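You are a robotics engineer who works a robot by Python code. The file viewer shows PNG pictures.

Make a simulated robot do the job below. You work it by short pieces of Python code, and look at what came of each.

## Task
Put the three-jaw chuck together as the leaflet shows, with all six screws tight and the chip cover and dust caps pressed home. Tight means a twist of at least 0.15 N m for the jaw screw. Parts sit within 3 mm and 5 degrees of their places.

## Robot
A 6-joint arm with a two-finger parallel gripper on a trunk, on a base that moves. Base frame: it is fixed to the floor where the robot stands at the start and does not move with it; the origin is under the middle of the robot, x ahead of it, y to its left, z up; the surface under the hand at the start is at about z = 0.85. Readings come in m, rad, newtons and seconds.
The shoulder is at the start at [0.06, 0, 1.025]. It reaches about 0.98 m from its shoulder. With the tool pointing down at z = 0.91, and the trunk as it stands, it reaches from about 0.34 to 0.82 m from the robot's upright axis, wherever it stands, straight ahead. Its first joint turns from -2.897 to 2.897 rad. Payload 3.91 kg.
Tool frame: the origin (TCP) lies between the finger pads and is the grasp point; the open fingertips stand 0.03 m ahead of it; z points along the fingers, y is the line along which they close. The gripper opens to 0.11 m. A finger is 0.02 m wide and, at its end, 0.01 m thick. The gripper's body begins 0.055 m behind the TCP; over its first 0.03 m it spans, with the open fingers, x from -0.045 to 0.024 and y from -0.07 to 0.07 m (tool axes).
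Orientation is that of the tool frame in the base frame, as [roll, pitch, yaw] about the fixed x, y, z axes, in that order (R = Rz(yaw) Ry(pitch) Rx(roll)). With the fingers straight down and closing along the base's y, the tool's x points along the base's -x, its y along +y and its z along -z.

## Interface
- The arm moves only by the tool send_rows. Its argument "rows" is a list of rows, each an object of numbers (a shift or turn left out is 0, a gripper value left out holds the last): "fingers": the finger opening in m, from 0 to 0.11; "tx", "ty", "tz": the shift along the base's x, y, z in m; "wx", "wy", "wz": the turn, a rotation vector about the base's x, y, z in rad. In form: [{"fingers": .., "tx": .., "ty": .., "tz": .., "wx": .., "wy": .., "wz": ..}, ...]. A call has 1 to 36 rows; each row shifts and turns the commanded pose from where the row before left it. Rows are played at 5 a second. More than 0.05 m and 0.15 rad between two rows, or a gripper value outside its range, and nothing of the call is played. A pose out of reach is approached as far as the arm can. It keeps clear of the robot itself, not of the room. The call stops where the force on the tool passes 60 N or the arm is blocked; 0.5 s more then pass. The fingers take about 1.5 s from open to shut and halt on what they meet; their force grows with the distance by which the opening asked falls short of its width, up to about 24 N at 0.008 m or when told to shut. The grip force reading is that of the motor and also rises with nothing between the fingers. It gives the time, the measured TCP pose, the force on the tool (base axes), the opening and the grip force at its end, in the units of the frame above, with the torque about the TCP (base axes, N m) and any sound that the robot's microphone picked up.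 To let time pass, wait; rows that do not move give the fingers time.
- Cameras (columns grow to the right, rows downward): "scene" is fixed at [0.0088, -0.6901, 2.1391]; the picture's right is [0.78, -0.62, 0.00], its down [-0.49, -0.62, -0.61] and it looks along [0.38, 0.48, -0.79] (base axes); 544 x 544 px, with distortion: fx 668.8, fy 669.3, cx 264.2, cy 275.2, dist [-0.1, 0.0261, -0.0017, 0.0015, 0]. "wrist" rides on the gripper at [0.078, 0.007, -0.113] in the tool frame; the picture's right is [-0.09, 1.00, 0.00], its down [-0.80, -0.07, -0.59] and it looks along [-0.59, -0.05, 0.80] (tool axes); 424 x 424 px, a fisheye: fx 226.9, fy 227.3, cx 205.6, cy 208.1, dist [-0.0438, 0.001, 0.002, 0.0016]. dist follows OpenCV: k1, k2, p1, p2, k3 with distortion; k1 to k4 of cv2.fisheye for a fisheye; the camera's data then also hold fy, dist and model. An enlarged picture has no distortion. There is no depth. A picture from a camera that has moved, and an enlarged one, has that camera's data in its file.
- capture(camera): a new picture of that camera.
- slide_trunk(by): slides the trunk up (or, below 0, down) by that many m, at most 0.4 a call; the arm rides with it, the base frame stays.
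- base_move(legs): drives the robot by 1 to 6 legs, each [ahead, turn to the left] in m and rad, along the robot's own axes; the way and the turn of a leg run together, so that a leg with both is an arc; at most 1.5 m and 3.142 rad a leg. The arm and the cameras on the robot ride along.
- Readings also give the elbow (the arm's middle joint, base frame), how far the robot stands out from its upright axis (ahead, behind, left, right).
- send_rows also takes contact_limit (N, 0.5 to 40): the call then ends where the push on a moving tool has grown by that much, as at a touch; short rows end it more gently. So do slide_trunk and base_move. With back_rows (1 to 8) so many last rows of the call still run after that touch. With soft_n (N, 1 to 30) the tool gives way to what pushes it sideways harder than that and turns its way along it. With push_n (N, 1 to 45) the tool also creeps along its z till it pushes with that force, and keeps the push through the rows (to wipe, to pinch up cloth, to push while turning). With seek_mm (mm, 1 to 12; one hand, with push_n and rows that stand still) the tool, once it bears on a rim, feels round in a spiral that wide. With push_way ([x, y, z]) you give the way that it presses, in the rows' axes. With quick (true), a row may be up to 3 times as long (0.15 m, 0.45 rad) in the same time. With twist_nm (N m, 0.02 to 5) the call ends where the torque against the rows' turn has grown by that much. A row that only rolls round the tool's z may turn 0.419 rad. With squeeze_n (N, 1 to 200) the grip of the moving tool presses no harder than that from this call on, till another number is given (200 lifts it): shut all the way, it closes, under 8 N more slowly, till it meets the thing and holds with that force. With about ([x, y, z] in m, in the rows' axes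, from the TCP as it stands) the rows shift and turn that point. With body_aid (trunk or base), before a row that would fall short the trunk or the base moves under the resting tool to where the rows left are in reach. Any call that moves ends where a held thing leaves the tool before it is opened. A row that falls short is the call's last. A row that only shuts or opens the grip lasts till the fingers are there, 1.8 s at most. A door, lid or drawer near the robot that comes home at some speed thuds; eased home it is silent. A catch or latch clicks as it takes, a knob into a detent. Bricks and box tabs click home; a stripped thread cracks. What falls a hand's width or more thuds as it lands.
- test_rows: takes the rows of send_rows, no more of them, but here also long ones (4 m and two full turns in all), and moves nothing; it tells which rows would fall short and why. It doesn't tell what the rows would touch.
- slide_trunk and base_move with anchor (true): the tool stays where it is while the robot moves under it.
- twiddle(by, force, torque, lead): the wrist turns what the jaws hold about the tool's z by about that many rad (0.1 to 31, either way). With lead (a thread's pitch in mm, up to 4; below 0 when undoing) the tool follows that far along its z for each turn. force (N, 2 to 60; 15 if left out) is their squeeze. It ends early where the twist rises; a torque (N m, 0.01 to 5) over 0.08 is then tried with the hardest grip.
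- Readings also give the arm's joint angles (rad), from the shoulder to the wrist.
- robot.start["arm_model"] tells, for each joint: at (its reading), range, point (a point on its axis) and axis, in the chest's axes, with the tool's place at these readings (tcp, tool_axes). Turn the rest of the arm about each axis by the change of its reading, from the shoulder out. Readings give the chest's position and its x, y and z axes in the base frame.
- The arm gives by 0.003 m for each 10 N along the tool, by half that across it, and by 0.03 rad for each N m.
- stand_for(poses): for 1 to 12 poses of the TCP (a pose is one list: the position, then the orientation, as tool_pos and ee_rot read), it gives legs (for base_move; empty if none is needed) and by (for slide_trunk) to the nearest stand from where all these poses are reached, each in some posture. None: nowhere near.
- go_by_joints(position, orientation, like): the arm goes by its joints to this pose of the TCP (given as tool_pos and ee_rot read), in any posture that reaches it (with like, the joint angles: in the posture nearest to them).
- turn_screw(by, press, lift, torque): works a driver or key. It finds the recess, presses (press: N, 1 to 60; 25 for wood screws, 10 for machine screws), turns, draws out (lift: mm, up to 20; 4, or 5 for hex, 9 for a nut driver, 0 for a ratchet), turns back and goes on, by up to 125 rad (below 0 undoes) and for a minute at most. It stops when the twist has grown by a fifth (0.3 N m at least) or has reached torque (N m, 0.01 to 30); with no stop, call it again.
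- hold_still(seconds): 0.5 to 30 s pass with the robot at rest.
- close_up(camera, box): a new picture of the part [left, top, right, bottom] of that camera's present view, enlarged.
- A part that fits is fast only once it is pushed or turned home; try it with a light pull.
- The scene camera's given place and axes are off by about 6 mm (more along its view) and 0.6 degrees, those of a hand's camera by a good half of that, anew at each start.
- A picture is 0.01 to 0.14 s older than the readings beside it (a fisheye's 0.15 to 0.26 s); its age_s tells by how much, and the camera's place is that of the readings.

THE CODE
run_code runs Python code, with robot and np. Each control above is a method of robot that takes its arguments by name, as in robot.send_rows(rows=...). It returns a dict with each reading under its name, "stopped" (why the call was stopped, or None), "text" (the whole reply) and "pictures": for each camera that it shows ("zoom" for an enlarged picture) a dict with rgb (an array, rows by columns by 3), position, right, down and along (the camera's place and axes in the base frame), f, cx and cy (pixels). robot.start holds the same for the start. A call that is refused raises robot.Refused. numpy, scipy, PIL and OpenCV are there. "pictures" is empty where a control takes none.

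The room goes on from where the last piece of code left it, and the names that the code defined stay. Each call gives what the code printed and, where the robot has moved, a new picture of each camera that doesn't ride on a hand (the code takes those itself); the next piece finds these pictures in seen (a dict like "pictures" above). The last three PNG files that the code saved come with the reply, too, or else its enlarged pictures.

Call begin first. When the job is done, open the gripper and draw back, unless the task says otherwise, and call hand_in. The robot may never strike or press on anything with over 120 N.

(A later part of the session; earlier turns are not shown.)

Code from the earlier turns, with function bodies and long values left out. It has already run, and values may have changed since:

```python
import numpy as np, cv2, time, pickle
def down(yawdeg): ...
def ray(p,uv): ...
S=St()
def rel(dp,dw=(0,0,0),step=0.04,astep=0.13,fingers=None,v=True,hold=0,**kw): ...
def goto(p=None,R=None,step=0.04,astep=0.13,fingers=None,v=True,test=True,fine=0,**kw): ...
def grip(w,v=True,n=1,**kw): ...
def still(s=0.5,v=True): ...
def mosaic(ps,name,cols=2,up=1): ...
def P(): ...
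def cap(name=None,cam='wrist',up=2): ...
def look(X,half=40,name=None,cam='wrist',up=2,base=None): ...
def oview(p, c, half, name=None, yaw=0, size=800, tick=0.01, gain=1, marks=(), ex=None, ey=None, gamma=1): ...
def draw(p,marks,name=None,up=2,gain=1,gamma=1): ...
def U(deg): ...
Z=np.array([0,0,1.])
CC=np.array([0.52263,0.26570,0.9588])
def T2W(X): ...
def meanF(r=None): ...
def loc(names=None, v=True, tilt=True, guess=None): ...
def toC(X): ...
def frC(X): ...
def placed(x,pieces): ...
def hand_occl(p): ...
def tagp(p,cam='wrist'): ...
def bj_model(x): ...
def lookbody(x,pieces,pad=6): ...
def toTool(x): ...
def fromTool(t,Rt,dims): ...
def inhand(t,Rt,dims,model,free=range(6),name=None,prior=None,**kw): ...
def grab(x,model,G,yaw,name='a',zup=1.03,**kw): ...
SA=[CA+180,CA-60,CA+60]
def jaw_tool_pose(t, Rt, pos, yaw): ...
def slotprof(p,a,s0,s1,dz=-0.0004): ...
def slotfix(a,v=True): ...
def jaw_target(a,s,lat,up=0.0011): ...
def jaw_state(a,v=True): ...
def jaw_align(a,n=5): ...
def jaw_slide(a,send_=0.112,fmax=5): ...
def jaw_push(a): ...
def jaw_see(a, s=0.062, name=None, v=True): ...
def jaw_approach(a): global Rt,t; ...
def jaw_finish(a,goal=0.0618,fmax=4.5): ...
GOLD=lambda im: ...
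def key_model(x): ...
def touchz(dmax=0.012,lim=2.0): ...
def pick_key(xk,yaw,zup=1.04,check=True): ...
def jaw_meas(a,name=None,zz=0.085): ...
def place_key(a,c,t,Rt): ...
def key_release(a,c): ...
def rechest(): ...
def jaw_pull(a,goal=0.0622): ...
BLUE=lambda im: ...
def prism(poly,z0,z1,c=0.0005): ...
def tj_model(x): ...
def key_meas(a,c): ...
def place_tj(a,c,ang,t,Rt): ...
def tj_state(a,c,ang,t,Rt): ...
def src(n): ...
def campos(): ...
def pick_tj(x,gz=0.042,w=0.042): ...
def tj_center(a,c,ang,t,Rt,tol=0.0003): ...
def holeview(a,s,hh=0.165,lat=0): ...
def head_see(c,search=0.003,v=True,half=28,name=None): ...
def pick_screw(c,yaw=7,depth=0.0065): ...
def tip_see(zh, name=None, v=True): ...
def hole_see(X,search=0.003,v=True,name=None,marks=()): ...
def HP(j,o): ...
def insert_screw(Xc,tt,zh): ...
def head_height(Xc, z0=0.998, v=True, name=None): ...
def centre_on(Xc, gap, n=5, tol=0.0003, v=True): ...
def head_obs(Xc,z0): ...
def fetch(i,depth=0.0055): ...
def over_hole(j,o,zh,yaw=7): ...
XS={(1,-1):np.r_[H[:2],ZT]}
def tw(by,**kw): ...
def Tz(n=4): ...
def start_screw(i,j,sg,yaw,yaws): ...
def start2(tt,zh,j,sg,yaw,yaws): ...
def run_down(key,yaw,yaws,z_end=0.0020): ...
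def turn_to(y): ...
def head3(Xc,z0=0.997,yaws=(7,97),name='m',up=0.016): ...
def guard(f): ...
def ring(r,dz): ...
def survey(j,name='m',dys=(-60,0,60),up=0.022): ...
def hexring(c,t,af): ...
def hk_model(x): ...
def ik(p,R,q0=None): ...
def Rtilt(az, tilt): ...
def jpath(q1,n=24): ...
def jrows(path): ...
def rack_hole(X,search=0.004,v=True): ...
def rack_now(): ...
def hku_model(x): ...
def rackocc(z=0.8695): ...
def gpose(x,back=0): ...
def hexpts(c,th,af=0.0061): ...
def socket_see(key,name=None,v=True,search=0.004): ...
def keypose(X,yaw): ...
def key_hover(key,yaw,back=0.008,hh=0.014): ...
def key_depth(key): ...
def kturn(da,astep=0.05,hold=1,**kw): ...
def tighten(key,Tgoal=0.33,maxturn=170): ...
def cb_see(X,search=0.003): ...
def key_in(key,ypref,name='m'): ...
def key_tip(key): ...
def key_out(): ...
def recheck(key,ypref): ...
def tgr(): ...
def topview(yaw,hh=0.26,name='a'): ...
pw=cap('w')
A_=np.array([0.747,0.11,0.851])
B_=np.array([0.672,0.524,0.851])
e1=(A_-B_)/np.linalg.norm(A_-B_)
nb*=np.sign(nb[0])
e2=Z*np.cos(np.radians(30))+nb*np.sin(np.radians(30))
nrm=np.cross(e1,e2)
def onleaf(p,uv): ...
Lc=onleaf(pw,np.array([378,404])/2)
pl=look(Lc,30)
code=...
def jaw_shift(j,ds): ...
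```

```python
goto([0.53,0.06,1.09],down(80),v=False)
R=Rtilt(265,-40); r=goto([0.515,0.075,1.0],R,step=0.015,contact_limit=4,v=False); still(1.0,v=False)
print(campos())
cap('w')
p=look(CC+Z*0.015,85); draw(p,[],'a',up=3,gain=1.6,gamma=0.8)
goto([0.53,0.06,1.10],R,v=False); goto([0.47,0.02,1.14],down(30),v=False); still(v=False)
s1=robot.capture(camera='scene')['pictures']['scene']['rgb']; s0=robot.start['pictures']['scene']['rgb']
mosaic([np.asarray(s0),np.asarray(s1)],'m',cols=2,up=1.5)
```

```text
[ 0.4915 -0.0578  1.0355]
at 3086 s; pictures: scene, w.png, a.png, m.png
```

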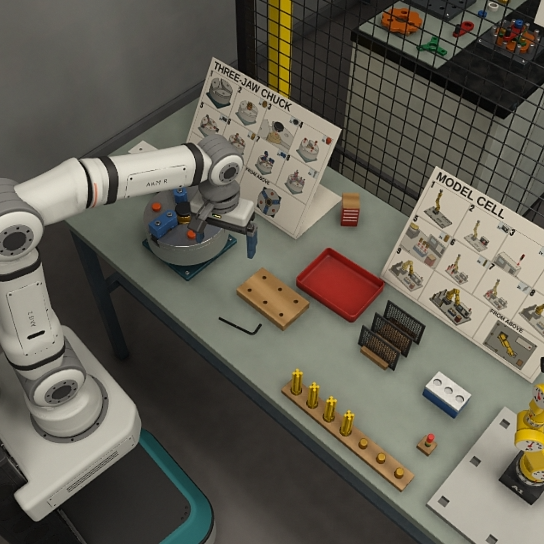

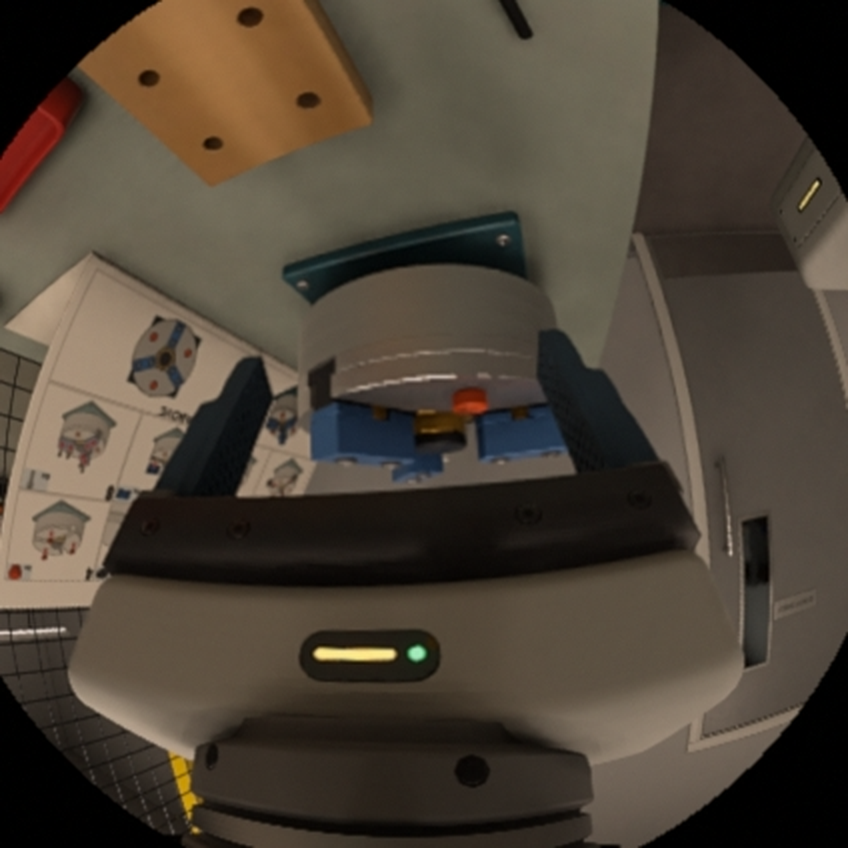

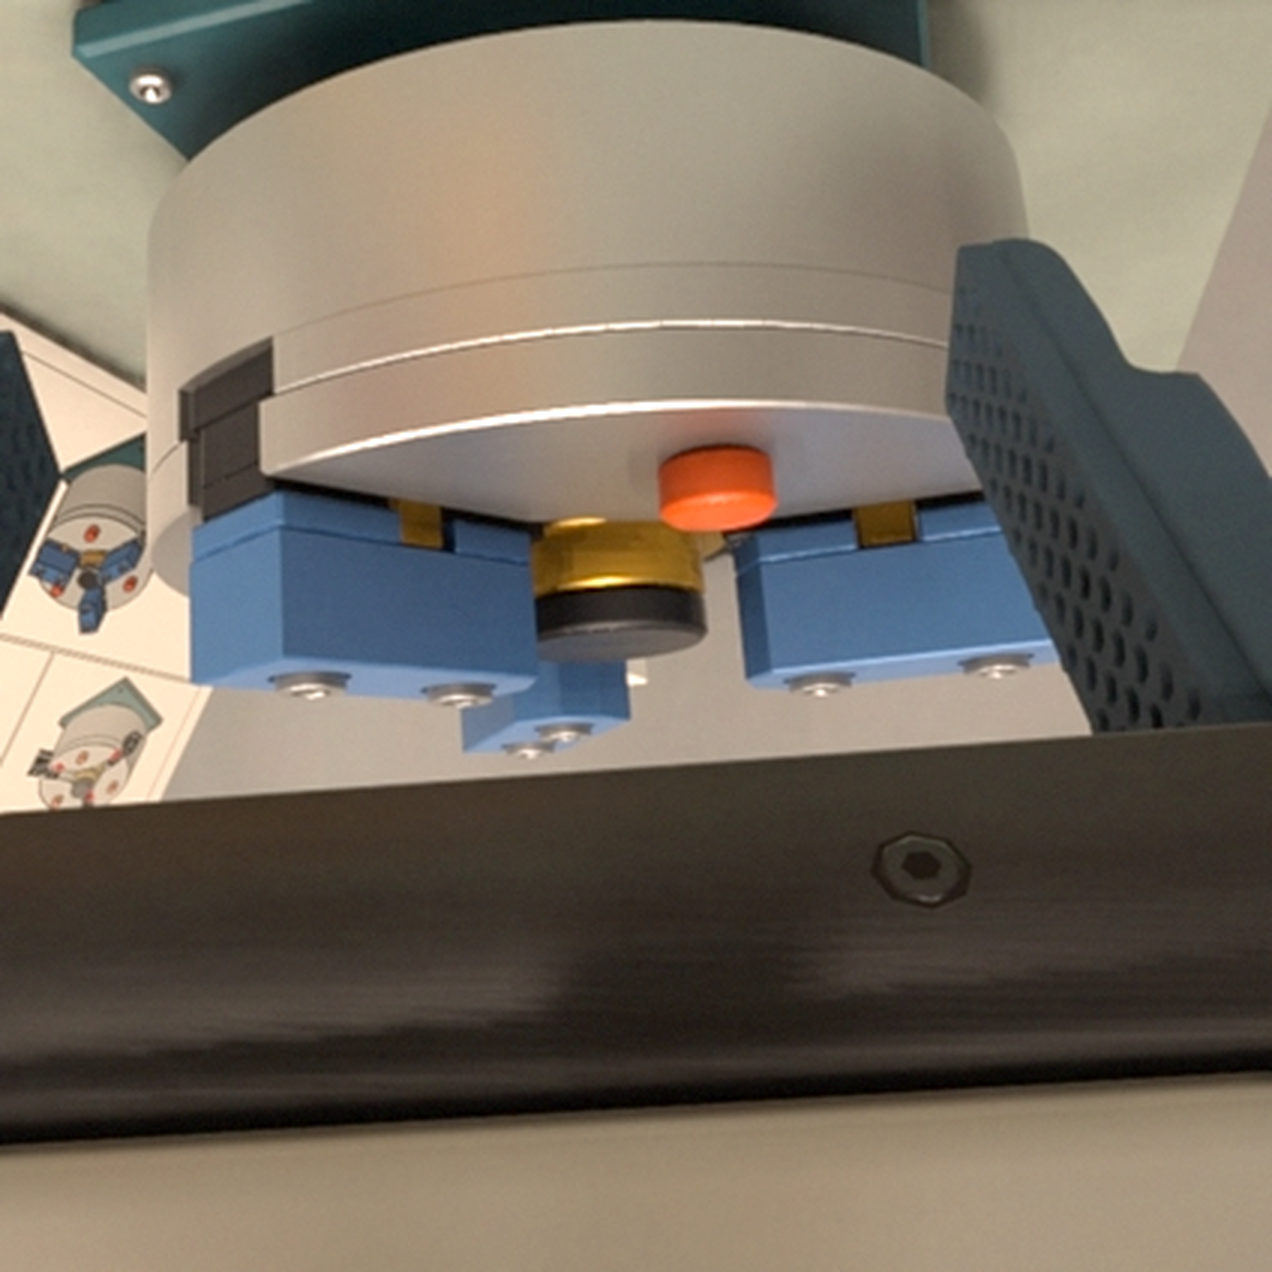

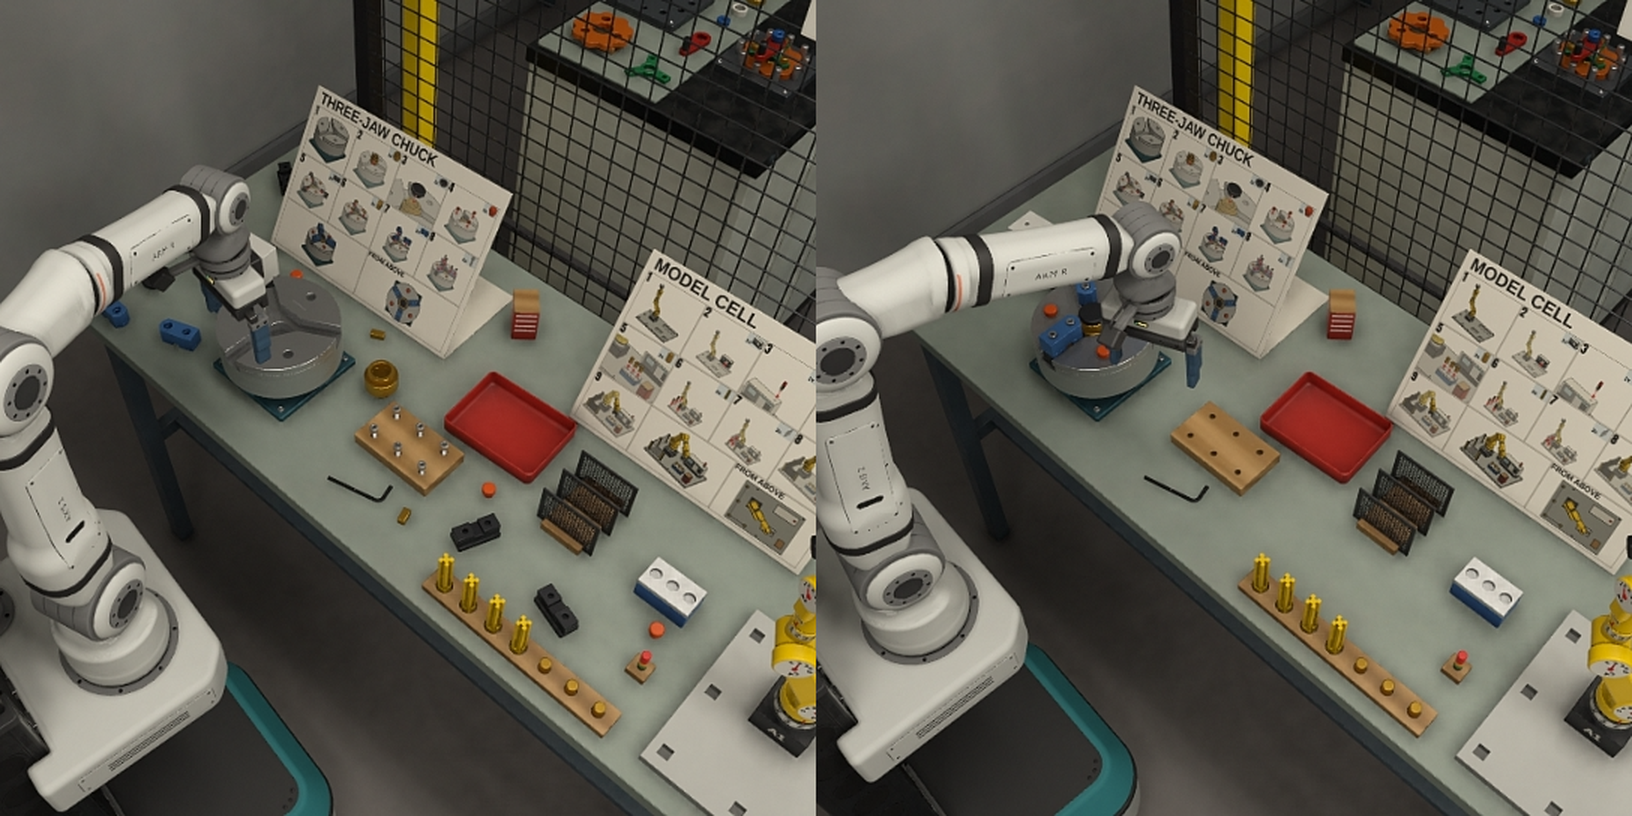

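```python
grip(0.11,v=False)
goto([0.40,-0.18,1.16],down(0),v=False); still(2.0)
look(CC+Z*0.0,60,'a',cam='scene')
```

```text
t 3089.8 p [ 0.4011 -0.1807  1.1621] yaw 0.01 z [ 0.003  0.006 -1.   ] F [-0.5, 1.1, -0.1] T [-0.02, -0.01, -0.02] w 0.1098 g 0.0 stop: None
    mean force: [0.12, -0.04, -0.13]
at 3090 s; pictures: scene, a.png
```

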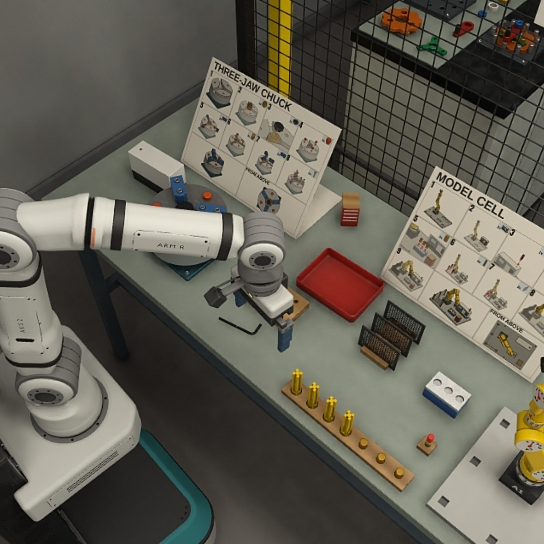

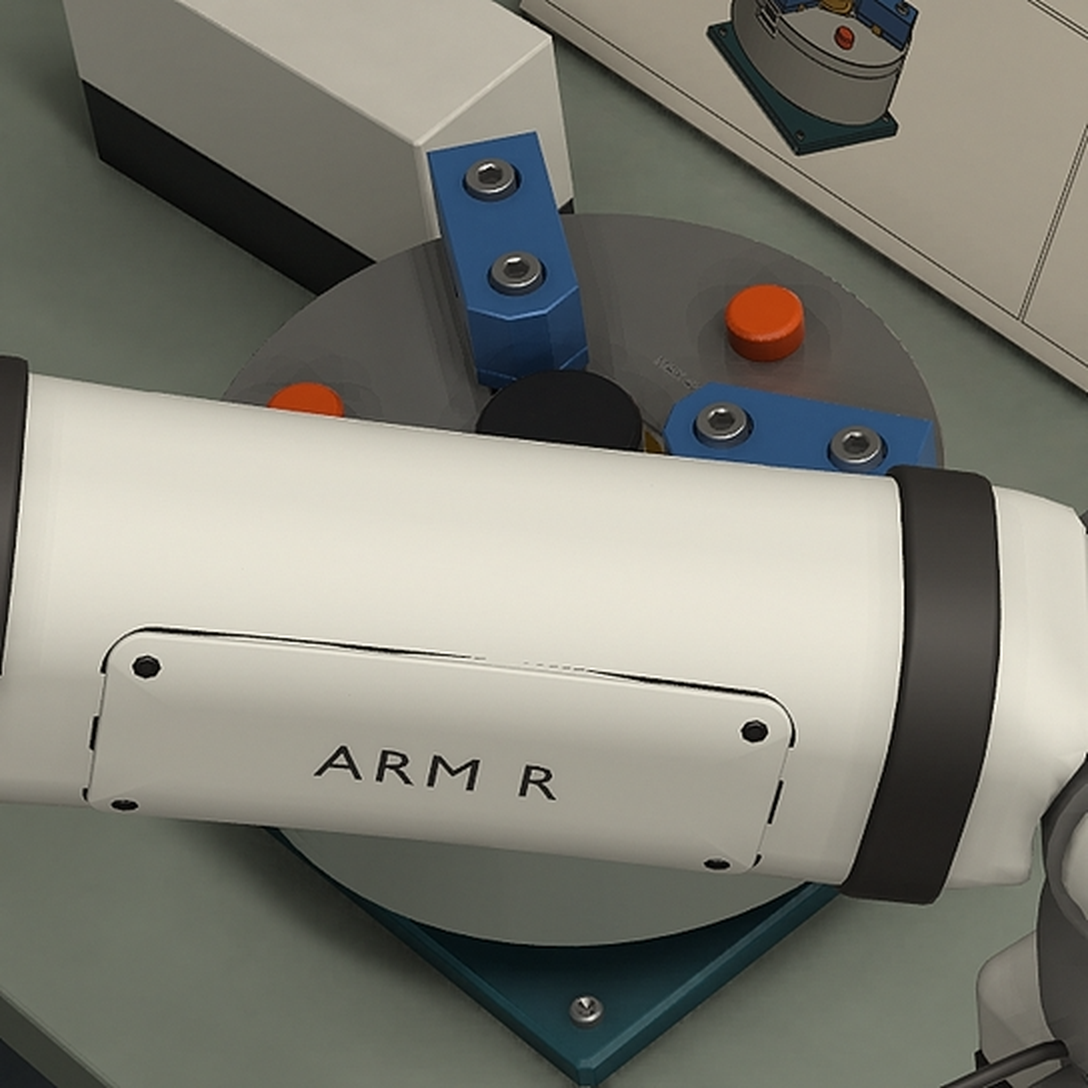

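Request:
hand_in()

```text
Handed in.
```

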